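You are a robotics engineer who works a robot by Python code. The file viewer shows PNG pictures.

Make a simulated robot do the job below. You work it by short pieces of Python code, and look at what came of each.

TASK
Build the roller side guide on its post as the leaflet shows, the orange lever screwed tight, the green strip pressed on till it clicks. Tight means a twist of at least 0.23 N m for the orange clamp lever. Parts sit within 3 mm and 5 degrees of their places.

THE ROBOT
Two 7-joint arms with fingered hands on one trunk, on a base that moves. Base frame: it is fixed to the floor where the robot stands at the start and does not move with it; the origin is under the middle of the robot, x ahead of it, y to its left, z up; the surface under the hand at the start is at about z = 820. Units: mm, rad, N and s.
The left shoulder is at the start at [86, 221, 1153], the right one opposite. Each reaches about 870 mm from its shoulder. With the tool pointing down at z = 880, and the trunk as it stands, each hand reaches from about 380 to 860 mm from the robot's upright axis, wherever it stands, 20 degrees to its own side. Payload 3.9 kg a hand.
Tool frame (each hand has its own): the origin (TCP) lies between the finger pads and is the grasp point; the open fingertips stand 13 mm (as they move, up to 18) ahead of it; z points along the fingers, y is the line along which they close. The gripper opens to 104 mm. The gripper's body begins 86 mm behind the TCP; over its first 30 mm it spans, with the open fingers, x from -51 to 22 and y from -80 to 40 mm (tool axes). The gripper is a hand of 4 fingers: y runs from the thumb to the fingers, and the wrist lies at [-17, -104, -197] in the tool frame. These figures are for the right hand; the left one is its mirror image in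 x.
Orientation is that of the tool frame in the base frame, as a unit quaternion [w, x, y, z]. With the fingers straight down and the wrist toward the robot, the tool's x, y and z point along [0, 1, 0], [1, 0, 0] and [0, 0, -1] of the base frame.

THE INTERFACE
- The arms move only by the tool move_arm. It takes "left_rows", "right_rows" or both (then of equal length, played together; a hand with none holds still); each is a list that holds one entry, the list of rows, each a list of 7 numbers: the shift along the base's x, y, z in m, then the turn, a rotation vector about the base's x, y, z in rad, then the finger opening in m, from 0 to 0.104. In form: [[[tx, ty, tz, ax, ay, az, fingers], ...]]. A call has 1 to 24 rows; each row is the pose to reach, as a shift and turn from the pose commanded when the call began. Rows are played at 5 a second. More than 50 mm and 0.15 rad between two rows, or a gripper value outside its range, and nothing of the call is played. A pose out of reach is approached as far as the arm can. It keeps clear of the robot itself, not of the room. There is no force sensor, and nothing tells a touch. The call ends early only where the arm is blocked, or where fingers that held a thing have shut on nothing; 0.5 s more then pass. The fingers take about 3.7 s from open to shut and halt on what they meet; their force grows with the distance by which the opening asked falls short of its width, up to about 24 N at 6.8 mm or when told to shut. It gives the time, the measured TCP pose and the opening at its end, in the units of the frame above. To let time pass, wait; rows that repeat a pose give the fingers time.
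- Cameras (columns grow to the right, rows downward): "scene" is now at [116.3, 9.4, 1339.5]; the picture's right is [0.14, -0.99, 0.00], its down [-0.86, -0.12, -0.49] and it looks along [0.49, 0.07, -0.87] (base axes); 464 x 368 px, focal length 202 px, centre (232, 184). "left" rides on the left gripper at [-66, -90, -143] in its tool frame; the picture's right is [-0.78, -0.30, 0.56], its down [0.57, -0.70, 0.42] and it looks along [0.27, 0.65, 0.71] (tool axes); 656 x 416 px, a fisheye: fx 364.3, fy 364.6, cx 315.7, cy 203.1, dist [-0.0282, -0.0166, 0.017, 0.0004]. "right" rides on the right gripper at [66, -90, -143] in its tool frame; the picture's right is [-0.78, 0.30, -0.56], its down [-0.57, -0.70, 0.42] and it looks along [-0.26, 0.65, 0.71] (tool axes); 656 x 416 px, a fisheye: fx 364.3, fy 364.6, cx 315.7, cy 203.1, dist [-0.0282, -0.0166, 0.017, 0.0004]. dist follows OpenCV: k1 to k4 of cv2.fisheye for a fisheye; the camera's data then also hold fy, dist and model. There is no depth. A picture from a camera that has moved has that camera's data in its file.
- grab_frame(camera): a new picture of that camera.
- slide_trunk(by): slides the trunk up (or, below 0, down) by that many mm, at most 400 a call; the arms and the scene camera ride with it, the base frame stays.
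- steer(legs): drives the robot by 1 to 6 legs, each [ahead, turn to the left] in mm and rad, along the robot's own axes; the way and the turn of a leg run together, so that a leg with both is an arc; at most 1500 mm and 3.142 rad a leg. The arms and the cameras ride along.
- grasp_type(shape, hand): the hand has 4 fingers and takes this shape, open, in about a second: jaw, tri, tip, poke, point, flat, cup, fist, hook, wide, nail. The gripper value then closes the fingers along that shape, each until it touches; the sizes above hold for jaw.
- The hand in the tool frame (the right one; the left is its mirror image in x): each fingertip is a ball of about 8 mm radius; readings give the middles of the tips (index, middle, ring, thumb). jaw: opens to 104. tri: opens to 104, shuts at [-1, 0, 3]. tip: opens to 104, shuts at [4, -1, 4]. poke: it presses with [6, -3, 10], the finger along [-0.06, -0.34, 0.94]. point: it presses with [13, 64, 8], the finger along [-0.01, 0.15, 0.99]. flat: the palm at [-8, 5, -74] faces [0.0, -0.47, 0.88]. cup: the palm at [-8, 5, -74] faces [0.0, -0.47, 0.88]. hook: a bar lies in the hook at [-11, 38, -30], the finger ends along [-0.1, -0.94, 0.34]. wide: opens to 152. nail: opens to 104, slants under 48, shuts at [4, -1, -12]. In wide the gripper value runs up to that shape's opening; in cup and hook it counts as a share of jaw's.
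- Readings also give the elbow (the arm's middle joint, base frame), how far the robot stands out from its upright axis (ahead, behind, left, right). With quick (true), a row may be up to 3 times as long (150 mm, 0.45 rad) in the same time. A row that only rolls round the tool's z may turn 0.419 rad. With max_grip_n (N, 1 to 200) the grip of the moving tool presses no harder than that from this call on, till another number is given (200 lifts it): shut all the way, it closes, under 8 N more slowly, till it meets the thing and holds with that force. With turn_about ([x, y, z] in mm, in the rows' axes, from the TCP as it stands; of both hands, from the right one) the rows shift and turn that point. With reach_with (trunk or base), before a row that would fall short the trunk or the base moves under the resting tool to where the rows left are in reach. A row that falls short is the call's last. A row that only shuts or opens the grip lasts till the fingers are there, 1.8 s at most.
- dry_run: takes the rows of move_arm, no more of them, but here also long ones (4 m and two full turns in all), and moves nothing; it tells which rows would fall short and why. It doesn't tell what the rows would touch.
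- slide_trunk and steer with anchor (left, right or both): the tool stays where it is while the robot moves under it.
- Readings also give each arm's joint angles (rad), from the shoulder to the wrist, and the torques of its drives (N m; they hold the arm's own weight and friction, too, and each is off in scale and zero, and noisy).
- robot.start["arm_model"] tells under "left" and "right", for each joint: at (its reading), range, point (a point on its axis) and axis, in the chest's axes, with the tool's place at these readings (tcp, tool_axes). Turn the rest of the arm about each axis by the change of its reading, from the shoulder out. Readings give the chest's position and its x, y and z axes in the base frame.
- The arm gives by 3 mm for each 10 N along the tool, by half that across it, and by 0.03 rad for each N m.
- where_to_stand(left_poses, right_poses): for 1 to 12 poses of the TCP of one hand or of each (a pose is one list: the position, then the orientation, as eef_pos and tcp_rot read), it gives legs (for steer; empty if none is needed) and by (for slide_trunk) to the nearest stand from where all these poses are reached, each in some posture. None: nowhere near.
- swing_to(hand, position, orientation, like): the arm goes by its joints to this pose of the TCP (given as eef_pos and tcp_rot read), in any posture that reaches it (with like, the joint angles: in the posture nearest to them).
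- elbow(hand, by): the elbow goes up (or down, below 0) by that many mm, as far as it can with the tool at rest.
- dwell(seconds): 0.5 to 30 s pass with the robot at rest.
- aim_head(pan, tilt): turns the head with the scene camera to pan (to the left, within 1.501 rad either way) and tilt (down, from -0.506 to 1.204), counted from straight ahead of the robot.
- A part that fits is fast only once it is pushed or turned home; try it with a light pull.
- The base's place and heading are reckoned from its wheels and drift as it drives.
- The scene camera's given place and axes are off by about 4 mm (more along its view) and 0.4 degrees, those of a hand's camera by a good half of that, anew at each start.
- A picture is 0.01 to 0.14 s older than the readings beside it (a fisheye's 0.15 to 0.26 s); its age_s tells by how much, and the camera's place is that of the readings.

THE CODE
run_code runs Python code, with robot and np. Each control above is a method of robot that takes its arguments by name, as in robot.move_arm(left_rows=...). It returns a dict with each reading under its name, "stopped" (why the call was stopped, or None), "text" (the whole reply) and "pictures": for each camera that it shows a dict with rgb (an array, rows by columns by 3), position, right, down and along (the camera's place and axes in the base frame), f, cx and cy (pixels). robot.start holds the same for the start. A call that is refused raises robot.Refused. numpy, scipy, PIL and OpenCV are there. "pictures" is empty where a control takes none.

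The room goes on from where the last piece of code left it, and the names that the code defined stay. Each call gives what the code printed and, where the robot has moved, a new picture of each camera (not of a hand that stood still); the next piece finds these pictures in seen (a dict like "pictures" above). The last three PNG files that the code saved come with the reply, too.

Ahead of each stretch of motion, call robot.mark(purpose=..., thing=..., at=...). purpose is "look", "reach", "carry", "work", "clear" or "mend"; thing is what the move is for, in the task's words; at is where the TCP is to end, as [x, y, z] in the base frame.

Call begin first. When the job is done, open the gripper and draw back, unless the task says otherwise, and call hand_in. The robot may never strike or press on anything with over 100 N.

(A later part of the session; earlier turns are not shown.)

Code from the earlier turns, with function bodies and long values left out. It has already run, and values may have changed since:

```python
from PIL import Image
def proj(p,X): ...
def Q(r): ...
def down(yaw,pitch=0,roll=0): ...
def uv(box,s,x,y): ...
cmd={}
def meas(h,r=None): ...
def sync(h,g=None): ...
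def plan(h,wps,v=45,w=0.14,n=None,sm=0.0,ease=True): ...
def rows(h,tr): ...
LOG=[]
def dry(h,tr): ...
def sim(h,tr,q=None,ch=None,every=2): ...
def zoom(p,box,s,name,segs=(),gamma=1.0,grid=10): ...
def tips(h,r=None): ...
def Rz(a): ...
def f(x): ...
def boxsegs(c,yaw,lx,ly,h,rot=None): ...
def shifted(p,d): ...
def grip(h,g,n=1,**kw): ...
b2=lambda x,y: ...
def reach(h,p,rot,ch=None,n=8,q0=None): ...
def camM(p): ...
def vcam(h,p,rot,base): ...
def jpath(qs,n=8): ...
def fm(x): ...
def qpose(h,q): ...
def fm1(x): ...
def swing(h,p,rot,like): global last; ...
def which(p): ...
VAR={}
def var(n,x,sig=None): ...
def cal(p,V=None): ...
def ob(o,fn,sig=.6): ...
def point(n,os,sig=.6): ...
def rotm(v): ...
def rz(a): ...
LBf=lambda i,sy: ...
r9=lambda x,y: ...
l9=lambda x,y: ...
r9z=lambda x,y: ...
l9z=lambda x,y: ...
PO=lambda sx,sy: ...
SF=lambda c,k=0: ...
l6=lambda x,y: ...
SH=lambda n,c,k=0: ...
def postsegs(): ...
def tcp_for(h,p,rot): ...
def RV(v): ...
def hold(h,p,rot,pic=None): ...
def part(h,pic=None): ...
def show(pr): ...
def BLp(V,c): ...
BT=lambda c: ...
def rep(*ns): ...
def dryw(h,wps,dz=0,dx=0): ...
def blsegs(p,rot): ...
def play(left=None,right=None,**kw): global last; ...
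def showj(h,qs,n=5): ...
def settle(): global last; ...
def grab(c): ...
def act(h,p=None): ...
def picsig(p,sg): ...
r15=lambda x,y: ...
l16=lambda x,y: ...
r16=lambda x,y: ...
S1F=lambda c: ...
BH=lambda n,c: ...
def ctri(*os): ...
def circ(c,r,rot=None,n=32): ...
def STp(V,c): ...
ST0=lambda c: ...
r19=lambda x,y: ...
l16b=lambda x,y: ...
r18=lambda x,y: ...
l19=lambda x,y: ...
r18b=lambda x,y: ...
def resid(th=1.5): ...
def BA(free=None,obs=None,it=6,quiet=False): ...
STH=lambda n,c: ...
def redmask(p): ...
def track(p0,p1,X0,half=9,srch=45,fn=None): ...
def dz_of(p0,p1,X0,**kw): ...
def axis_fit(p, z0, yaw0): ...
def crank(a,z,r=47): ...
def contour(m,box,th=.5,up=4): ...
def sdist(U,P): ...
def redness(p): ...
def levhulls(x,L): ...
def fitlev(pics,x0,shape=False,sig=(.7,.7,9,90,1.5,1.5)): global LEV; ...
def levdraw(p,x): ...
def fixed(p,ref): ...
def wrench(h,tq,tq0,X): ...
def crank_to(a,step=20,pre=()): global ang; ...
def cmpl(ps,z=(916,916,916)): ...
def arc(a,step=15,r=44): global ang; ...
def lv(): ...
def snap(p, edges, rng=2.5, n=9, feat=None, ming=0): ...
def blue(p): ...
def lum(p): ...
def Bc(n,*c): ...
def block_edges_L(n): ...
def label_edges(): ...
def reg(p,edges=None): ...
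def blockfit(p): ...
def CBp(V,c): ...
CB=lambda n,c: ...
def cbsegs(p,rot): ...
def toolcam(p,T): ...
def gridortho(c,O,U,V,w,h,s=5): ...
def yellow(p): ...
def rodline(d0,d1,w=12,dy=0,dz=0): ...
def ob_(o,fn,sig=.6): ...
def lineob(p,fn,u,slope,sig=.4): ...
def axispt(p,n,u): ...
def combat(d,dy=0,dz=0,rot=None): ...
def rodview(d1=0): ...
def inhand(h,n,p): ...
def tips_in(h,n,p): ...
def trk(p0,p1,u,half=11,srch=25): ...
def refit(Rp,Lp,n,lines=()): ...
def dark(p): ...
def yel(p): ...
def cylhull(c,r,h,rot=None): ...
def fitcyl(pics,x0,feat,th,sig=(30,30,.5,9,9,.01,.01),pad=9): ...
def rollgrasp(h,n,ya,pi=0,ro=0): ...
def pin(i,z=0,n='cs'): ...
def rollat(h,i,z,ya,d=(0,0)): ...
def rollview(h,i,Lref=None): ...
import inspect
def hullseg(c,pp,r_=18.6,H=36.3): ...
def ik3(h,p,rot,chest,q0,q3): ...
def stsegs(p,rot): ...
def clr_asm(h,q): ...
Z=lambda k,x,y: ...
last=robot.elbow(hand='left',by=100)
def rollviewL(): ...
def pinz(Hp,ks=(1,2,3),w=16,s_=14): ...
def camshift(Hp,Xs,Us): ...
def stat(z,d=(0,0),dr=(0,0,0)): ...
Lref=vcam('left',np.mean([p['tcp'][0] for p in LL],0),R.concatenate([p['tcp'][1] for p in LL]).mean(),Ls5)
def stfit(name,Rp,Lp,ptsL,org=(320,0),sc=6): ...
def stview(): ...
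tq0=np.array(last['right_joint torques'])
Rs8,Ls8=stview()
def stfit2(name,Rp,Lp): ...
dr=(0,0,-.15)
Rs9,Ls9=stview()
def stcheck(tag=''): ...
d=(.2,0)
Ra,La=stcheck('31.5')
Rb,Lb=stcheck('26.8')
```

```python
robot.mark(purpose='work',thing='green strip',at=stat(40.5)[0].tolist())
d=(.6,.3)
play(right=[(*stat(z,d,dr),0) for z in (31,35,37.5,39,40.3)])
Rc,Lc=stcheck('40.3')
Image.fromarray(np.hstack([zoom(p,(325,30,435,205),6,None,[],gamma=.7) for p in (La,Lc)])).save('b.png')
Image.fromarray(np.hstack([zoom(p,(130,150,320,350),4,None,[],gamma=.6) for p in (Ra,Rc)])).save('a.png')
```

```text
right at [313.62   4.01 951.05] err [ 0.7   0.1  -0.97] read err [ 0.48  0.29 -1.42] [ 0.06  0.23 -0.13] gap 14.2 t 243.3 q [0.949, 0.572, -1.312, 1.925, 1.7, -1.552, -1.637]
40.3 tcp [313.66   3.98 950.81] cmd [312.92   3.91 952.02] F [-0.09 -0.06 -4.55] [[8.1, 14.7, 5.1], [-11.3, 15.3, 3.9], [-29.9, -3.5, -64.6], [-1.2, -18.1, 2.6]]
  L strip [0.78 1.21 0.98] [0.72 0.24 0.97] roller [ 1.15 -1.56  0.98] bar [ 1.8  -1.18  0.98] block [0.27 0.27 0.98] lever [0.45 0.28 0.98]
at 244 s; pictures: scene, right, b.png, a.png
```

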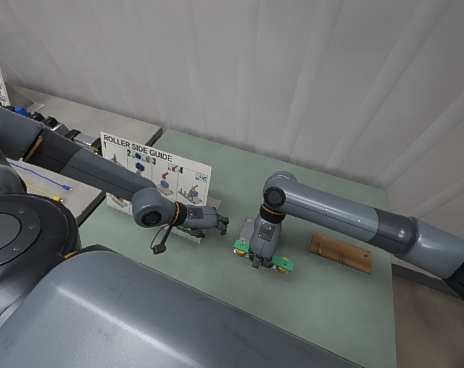

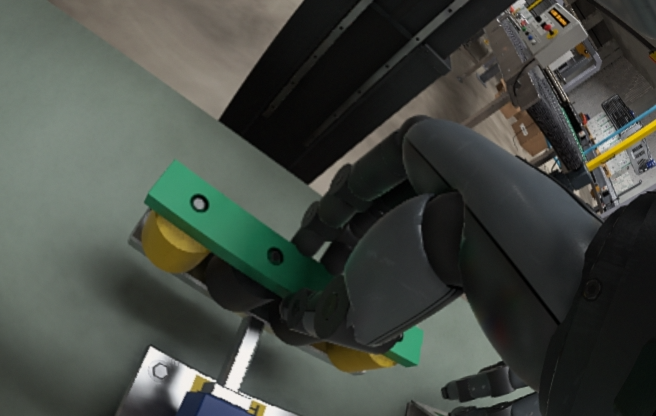

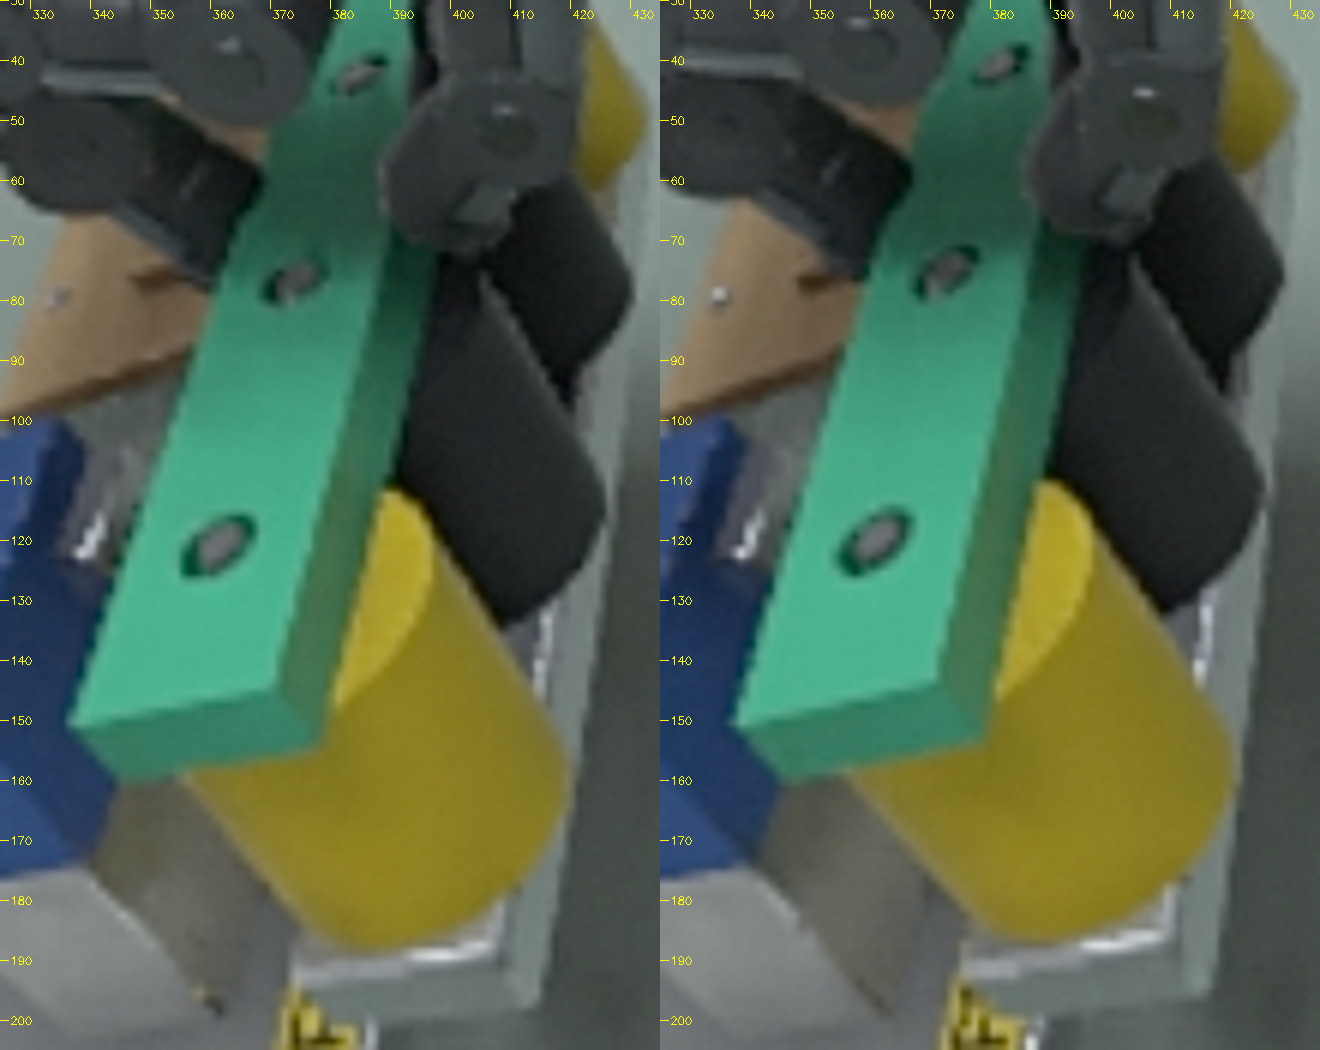

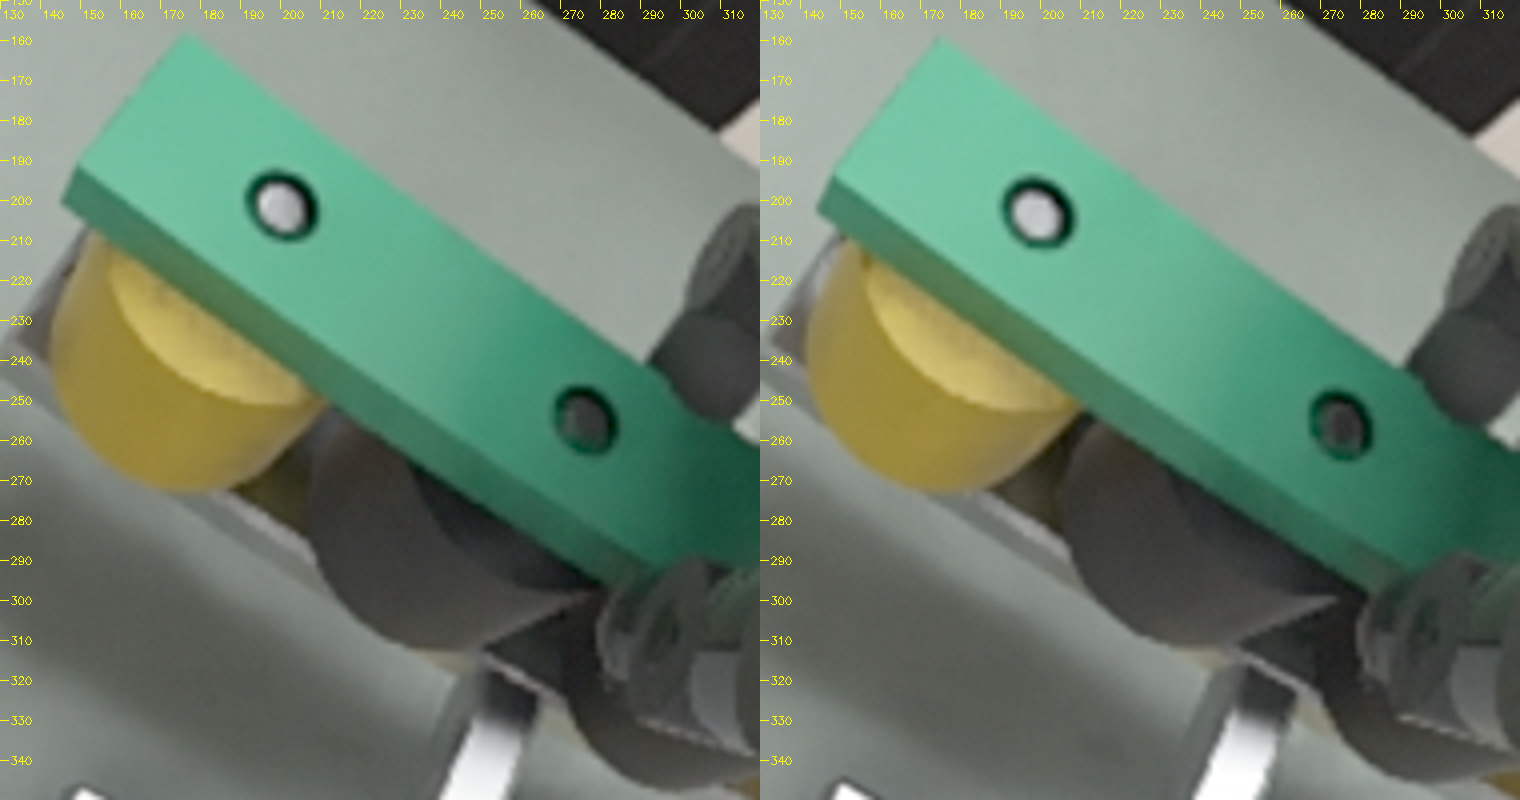

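```python
d=(.9,.3)
play(right=[(*stat(z,d,dr),0) for z in (41.3,42.3)])
Rd,Ld=stcheck('42.3')
Image.fromarray(np.hstack([zoom(p,(325,30,435,205),6,None,[],gamma=.7) for p in (Lb,Ld)])).save('b.png')
Image.fromarray(np.hstack([zoom(p,(130,150,320,350),4,None,[],gamma=.6) for p in (Rb,Rd)])).save('a.png')
```

```text
right at [313.33   3.72 953.06] err [ 0.15 -0.19 -0.97] read err [-0.08 -1.71 -1.92] [ 0.05  0.26 -0.14] gap 13.8 t 244.6 q [0.951, 0.574, -1.309, 1.93, 1.703, -1.553, -1.634]
42.3 tcp [313.37   3.49 952.8 ] cmd [313.18   3.91 954.02] F [-1.11 -0.15 -5.73] [[8.1, 14.7, 5.1], [-11.3, 15.3, 3.9], [-29.9, -3.5, -64.6], [-0.9, -19.8, 3.0]]
  L strip [-3.07 -1.89  0.99] [-3.75 -3.05  0.97] roller [-0.08 -5.14  0.98] bar [ 0.04 -3.3   0.97] block [0.15 0.14 0.99] lever [0.23 0.14 0.99]
at 245 s; pictures: scene, b.png, a.png
```

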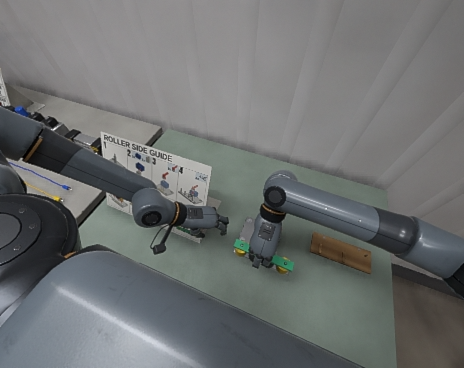

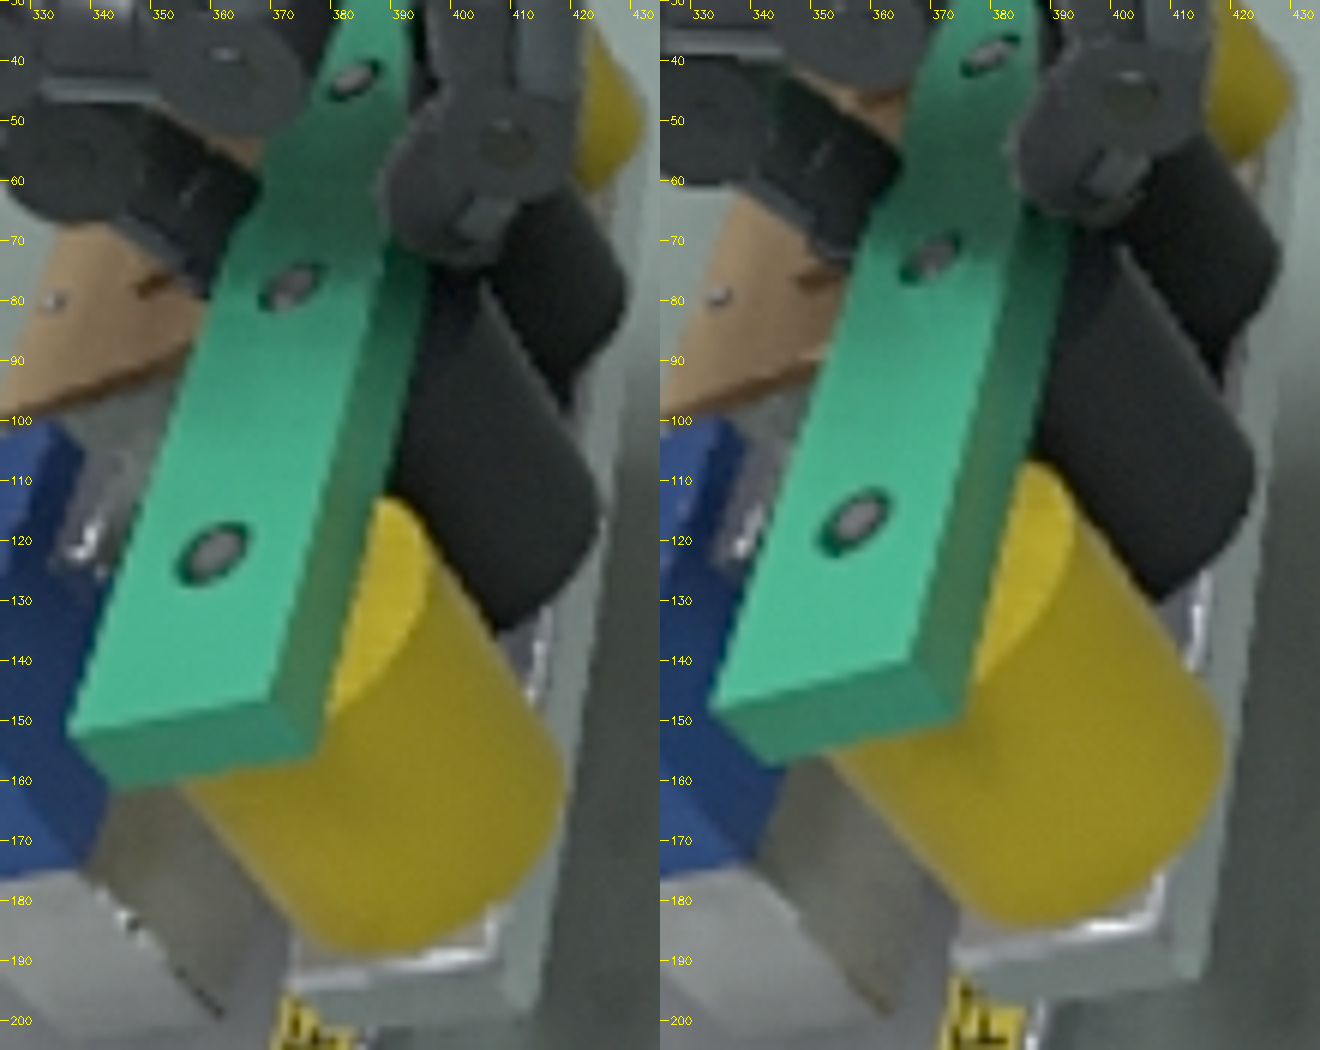

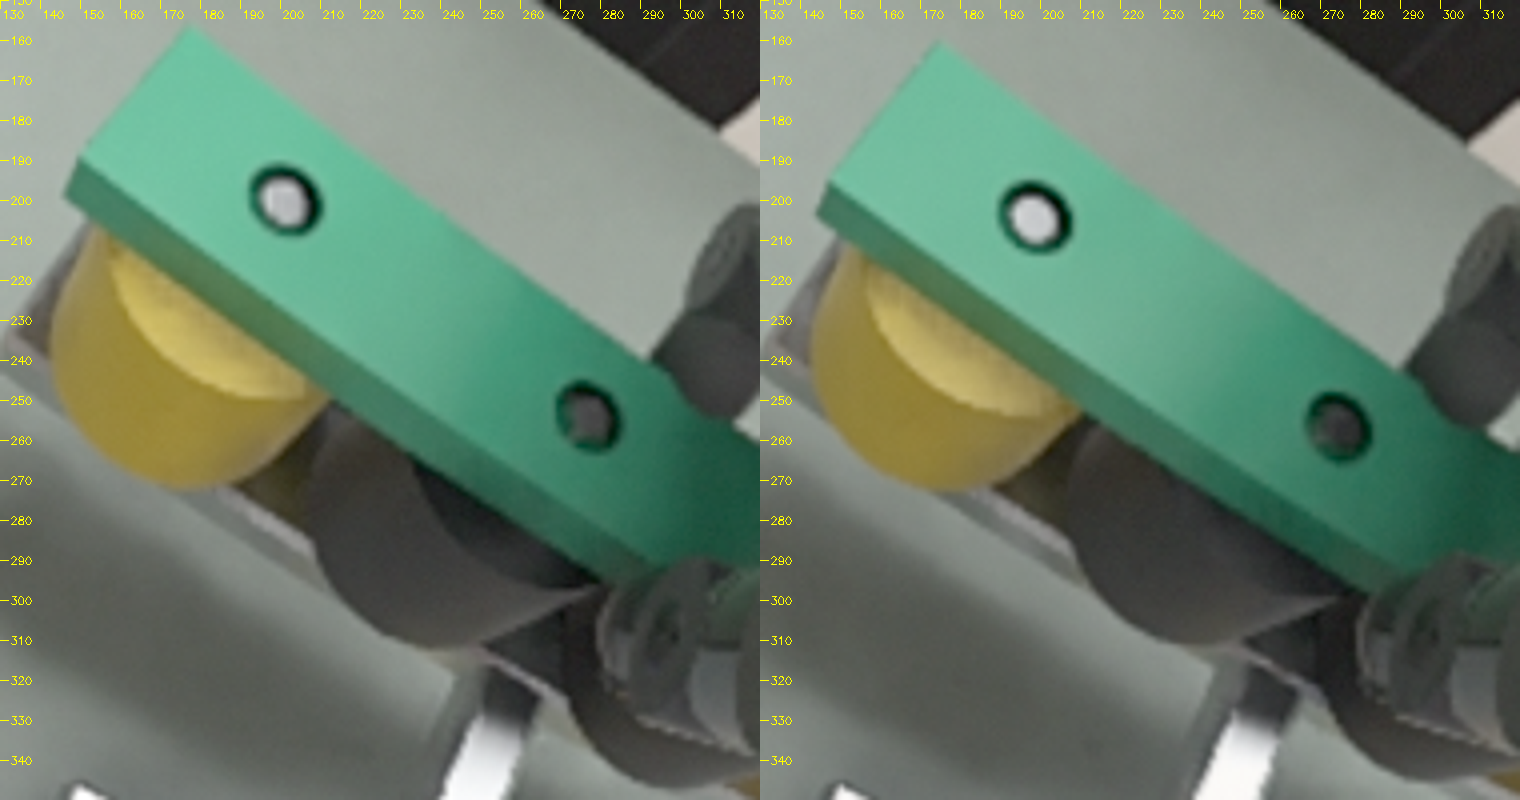

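```python
robot.mark(purpose='work',thing='green strip',at=stat(36)[0].tolist())
play(right=[(*stat(z,(dx,.3),(0,0,0)),0) for z,dx in ((40.5,2.4),(38.5,2.6),(36.8,2.0),(35.8,.9))])
Re,Le=stcheck('35.8')
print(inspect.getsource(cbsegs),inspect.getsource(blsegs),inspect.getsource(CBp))
sg=[(s_,(0,255,255)) for s_ in stsegs((pin(1,36)+pin(2,36))/2,RV(VAR['cs'][3:]))]
zoom(Le,(260,20,440,215),5,'b.png',sg,gamma=.7)
Image.fromarray(np.hstack([zoom(p,(160,316,290,416),6,None,[],gamma=1.2) for p in (Rs8,Re)])).save('a.png')
```

```text
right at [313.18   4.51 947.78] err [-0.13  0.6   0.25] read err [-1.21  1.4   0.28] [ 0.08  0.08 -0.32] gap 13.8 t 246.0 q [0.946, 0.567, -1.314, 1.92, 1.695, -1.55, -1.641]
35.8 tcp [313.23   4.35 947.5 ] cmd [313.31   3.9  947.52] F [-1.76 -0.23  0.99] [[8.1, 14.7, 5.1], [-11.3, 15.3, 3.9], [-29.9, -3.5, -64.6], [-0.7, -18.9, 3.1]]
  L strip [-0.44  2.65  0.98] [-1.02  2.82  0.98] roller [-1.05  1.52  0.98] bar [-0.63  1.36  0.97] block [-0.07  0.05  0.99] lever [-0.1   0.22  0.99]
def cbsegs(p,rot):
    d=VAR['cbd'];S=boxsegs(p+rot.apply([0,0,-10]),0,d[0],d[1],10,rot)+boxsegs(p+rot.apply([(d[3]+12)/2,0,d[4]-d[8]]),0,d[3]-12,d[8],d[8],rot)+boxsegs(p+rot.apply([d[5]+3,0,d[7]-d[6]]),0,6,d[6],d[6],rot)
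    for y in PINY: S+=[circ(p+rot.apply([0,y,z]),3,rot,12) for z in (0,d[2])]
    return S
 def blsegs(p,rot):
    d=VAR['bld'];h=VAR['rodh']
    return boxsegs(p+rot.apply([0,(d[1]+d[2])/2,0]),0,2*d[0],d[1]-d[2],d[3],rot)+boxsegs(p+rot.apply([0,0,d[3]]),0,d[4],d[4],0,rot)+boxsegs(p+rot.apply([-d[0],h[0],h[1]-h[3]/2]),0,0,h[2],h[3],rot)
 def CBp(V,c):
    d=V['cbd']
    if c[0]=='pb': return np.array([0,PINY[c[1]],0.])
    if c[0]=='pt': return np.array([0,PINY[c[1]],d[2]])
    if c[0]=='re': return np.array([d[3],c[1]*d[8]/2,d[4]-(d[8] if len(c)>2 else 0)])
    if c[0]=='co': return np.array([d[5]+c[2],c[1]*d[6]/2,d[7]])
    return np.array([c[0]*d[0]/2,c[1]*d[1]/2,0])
at 247 s; pictures: scene, right, b.png, a.png
```

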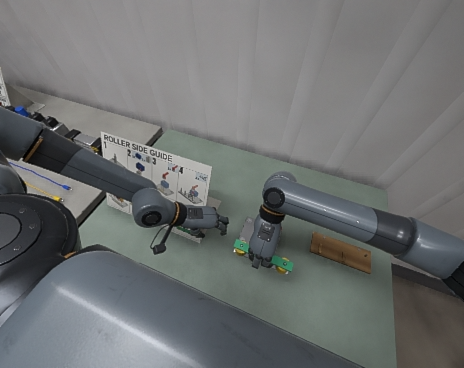

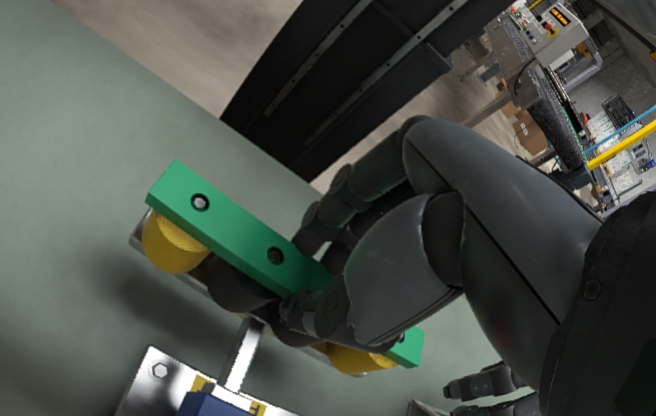

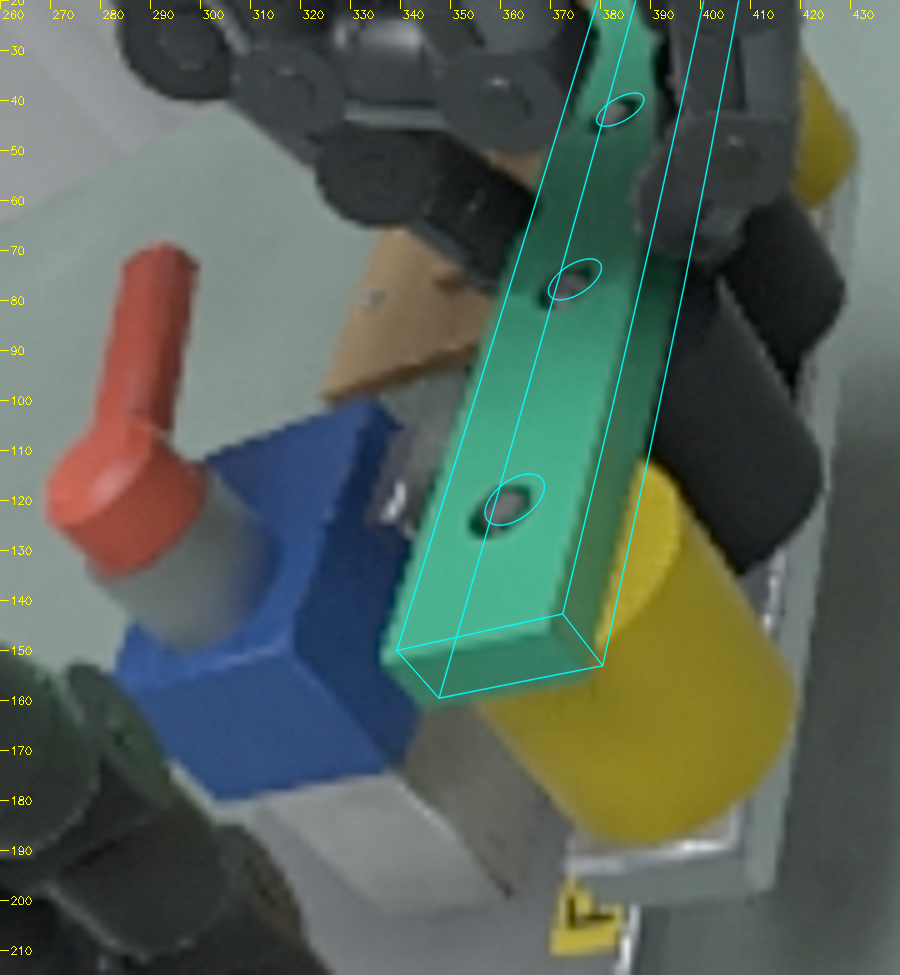

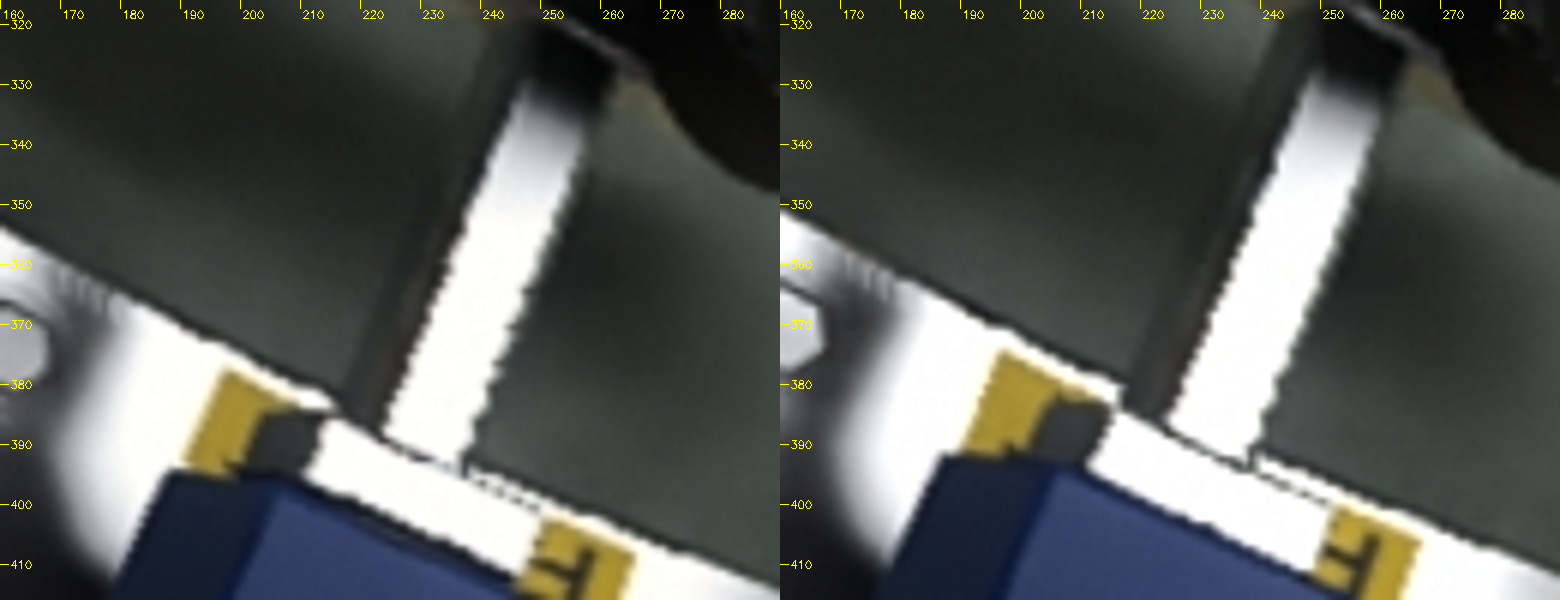

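```python
Rp_=np.array([330,-110,1050.])
robot.mark(purpose='clear',thing='green strip',at=Rp_.tolist())
grip('right',46)
Rf=grab('right');Lf2=fixed(grab('left'),Lref)
print('  L strip',trk(Ls9,Lf2,(339,150),6,6),trk(Ls9,Lf2,(372,146),7,6),'bar',trk(Ls9,Lf2,(412,194),7,6),'lever',trk(Ls9,Lf2,(285,120),12,4))
trr=plan('right',[(cmd['right'][0]+[0,0,55],None,46),(Rp_,down(150),46)],sm=.7)
tl=plan('left',[([285,222,958],down(-62,-6),46)],n=len(trr))
print(robot.dry_run(left_rows=rows('left',tl),right_rows=rows('right',trr))['text']);sim('left',tl);sim('right',trr)
Xs2=np.array([pin(0,46),pin(3,46),[383,3,905],[407,-28,957]])
print(proj(vcam('left',*tl[-1][:2],Lref),Xs2).round().tolist(),proj(vcam('right',*trr[-1][:2],Rf),Xs2).round().tolist())
```

```text
right at [314.01   4.16 947.57] err [0.7  0.25 0.05] read err [ 0.19  0.4  -0.62] [ 0.01  0.11 -0.29] gap 45.0 t 248.1 q [0.946, 0.567, -1.316, 1.918, 1.693, -1.548, -1.641]
  L strip [-0.34  1.7   0.98] [-0.55  1.88  0.97] bar [-0.23  0.16  0.96] lever [0.12 0.12 0.99]
left hand would fall short: row 4, 5, 6, 7 (row 4: joint 3, 7 at its end (1 is at the shoulder); short by 12.0 mm and 0.017 rad; another posture of the arm reaches the last pose; with reach_with the robot looks for a place from which the rows are in reach)
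left fingertips at the last pose, as now bent (base frame): [[291.0, 190.0, 957.0], [309.0, 200.0, 957.0], [306.0, 247.0, 1011.0], [270.0, 250.0, 952.0]]
right fingertips at the last pose, as now bent (base frame): [[298.0, -103.0, 1046.0], [309.0, -86.0, 1046.0], [351.0, -88.0, 1104.0], [358.0, -126.0, 1047.0]]
0 [318. 177. 942.] e 0.0 clr 57.5 elb [ 191.  490. 1395.] [ 1.31  1.56 -2.27  2.17 -1.79 -0.18  2.87]
2 [305. 194. 948.] e 2.2 clr 53.2 elb [ 197.  483. 1420.] [ 1.56  1.56 -2.55  2.19 -1.9  -0.23  2.98]
4 [292. 212. 954.] e 12.5 clr 55.2 elb [ 169.  492. 1423.] [ 1.56  1.66 -2.55  2.24 -1.99 -0.16  2.98]
6 [285. 222. 958.] e 19.1 clr 57.4 elb [ 154.  496. 1424.] [ 1.56  1.71 -2.55  2.26 -2.05 -0.12  2.98]
0 [314.   2. 967.] e 0.0 clr 183.4 elb [ 326. -320. 1222.] [ 0.96  0.6  -1.29  1.97  1.72 -1.57 -1.61]
2 [ 318.  -27. 1014.] e 0.0 clr 231.7 elb [ 317. -361. 1245.] [ 0.96  0.76 -1.18  2.11  1.82 -1.56 -1.5 ]
4 [ 325.  -79. 1037.] e 0.0 clr 278.8 elb [ 280. -421. 1271.] [ 0.89  1.01 -1.07  2.25  1.89 -1.49 -1.42]
6 [ 330. -110. 1050.] e 0.0 clr 300.9 elb [ 253. -450. 1292.] [ 0.85  1.16 -1.    2.3   1.94 -1.43 -1.39]
[[327.0, 102.0], [346.0, 21.0], [305.0, 107.0], [265.0, 66.0]] [[399.0, 294.0], [287.0, 293.0], [333.0, 372.0], [345.0, 401.0]]
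at 248 s; pictures: scene, right
```

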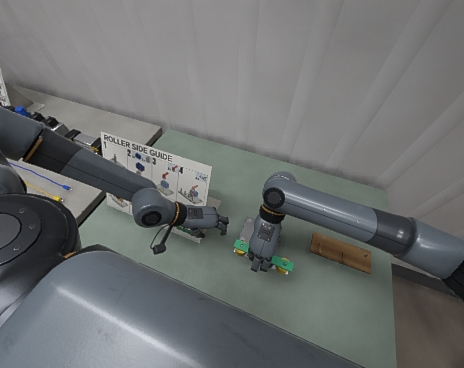

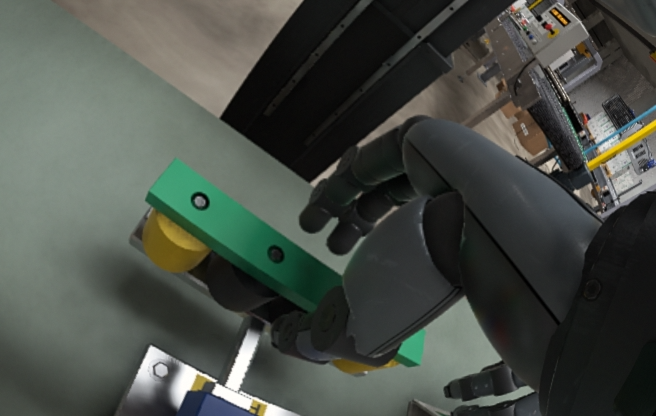

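```python
robot.mark(purpose='clear',thing='roller side guide',at=(cmd['right'][0]+[0,0,130]).tolist())
last=robot.slide_trunk(by=130);LOG.append(last);print(last['stopped'],last['left_eef_pos'],last['right_eef_pos'],last['time_s'])
for h in cmd: cmd[h][0]=cmd[h][0]+[0,0,130]
settle();Rz_=grab('right');Lz=grab('left');Sz=grab('scene')
sg=[(s_,(255,0,0)) for s_ in stsegs((pin(1,36)+pin(2,36))/2,RV(VAR['cs'][3:]))]
c=cal(Lz);u=proj(c,[350,20,910])[0].astype(int);oz=(u[0]-85,u[1]-85);zoom(c,(u[0]-85,u[1]-85,u[0]+85,u[1]+85),6,'a.png',[],gamma=.75)
Image.fromarray(Rz_['rgb']).resize((1312,832),Image.BICUBIC).save('b.png')
zoom(cal(Sz),(95,135,335,305),5,'c.png',[],gamma=.9,grid=0);
```

```text
None [322.7, 172.1, 1069.0] [314.0, 4.0, 1076.6] 250.3
at 251 s; pictures: scene, right, left, a.png, b.png, c.png
```

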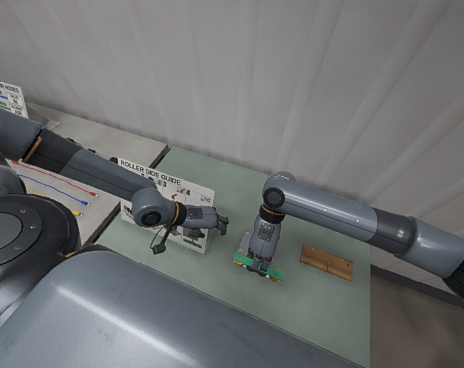

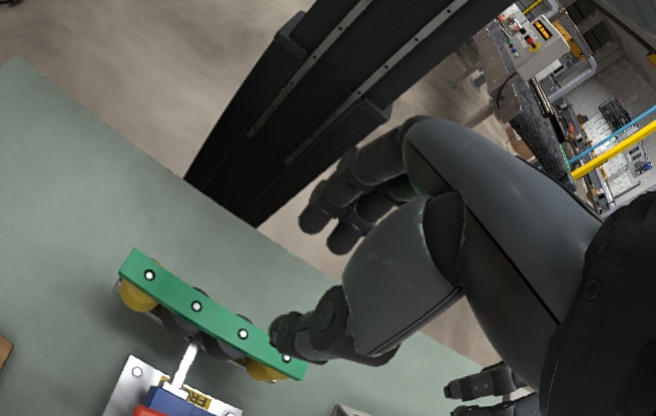

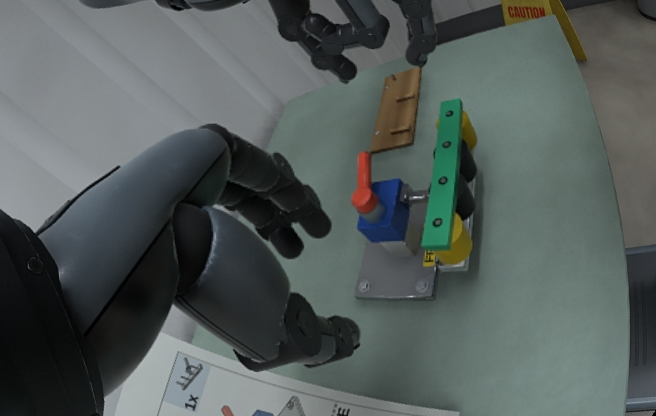

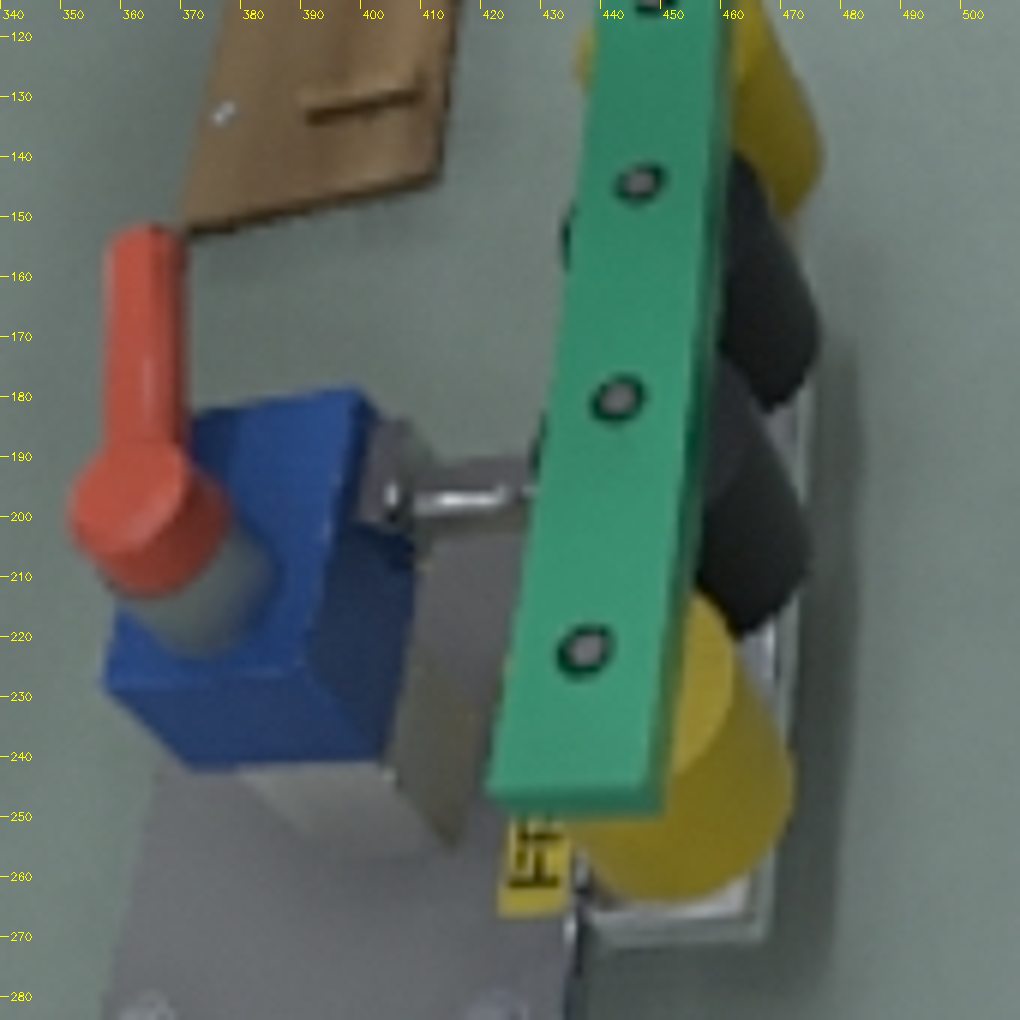

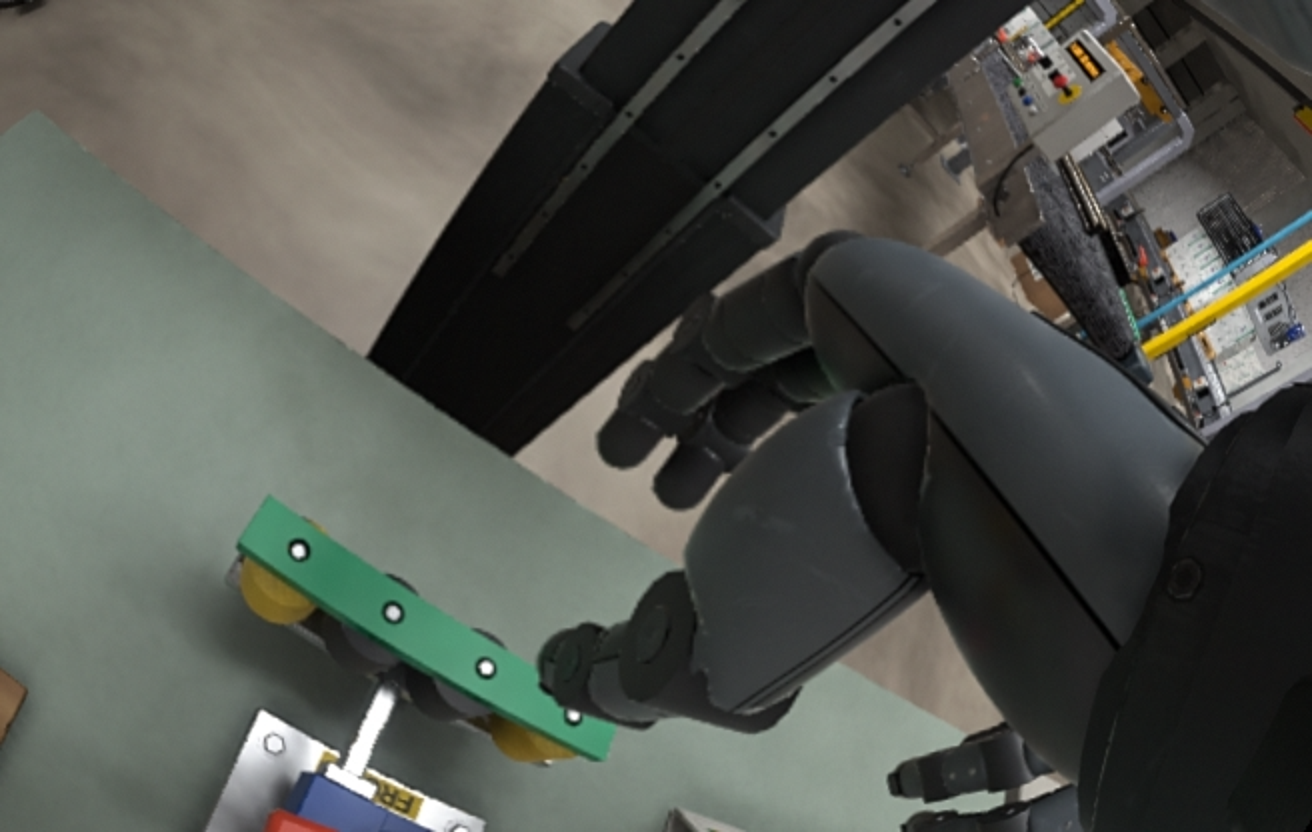

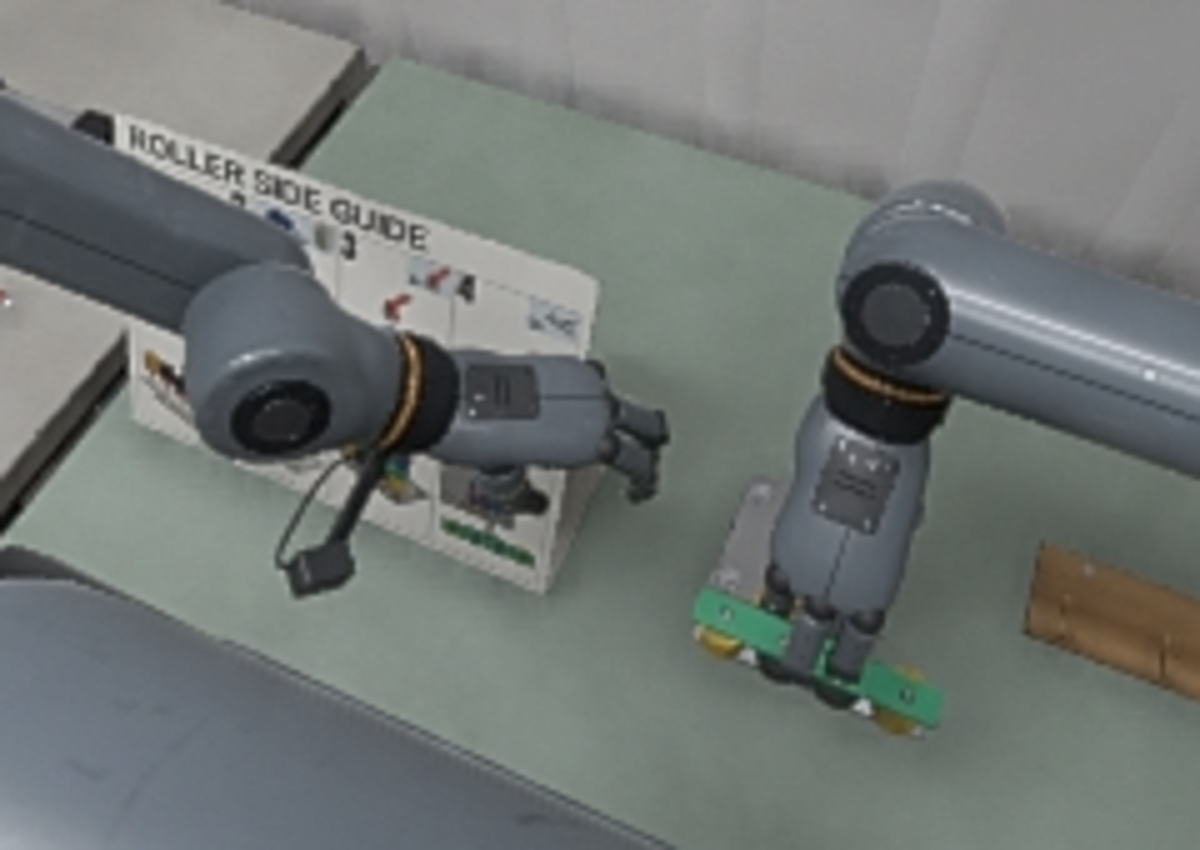

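```python
for n in ('plate','post','sl1','sld','bld','rodh','bs','bt','bu','b2','cbd','rodz','cs','hub'): print(n,VAR[n])
var('stz',[314,5,935,0,-1.1,-1.2],[3,3,3,1,.5,2])
var('pic%d'%id(Lz),[0,0,0],.5);var('pic%d'%id(Rz_),[0,0,0],.5)
obs=[ob_((Lz,*uv(oz,6,*xy)),STH('stz',k),.4) for k,xy in {('h',0):(585,650),('h',1):(618,398),('h',2):(640,183),(1,1,1):(486,793)}.items()]
obs+=[ob_((Rz_,x/2,y/2),STH('stz',k),.5) for k,(x,y) in {('h',3):(299,550),('h',2):(393,612),('h',1):(486,667),(-1,-1,1):(269,493)}.items()]
sd=BA(['stz','pic%d'%id(Lz),'pic%d'%id(Rz_)],obs);rep('stz');print(VAR['pic%d'%id(Lz)],VAR['pic%d'%id(Rz_)])
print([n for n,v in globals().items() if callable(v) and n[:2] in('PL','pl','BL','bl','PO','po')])
```

```text
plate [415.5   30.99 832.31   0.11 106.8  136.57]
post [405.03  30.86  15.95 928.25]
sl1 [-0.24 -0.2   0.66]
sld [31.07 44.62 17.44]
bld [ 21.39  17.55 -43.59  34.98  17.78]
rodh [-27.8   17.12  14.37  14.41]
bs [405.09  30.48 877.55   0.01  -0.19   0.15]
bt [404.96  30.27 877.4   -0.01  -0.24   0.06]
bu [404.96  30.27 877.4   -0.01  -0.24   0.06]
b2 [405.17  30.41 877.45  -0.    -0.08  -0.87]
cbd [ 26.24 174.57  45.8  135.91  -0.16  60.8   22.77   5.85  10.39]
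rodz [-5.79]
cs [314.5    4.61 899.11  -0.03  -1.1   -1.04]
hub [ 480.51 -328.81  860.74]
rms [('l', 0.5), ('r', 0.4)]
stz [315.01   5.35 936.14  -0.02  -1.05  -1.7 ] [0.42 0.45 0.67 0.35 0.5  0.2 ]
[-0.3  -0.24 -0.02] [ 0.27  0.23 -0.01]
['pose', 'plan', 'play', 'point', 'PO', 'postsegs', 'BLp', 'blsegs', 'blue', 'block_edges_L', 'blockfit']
at 251 s; pictures: none, as the robot has not moved
```

```python
P_=VAR['plate'];b=VAR['b2']
nom=np.array([316.8,2.9,936.1])
vz=VAR['stz'];barp=vz[:3]-RV(vz[3:]).apply([0,0,36])
sg=[(s_,(255,255,0)) for s_ in boxsegs([P_[0],P_[1],P_[2]],P_[3],P_[4],P_[5],0)]+[(s_,(255,0,255)) for s_ in blsegs(b[:3],RV(b[3:]))[:12]]+[(s_,(0,255,255)) for s_ in stsegs(nom,Rz(.11))[1:8:2]]+stsegs(vz[:3],RV(vz[3:]))[1:8:2]+cbsegs(barp,RV(vz[3:]))[24:36]
zoom(cal(Lz),(340,90,490,310),5,'a.png',sg,gamma=.75)
zoom(cal(Rz_),(90,235,320,416),6,'b.png',sg,gamma=.9)
print(barp)
Image.fromarray(zoom(cal(Rf),(175,365,275,416),14,None,[],gamma=1.3)).save('c.png')
```

```text
[315.67   5.33 900.15]
at 251 s; pictures: a.png, b.png, c.png
```

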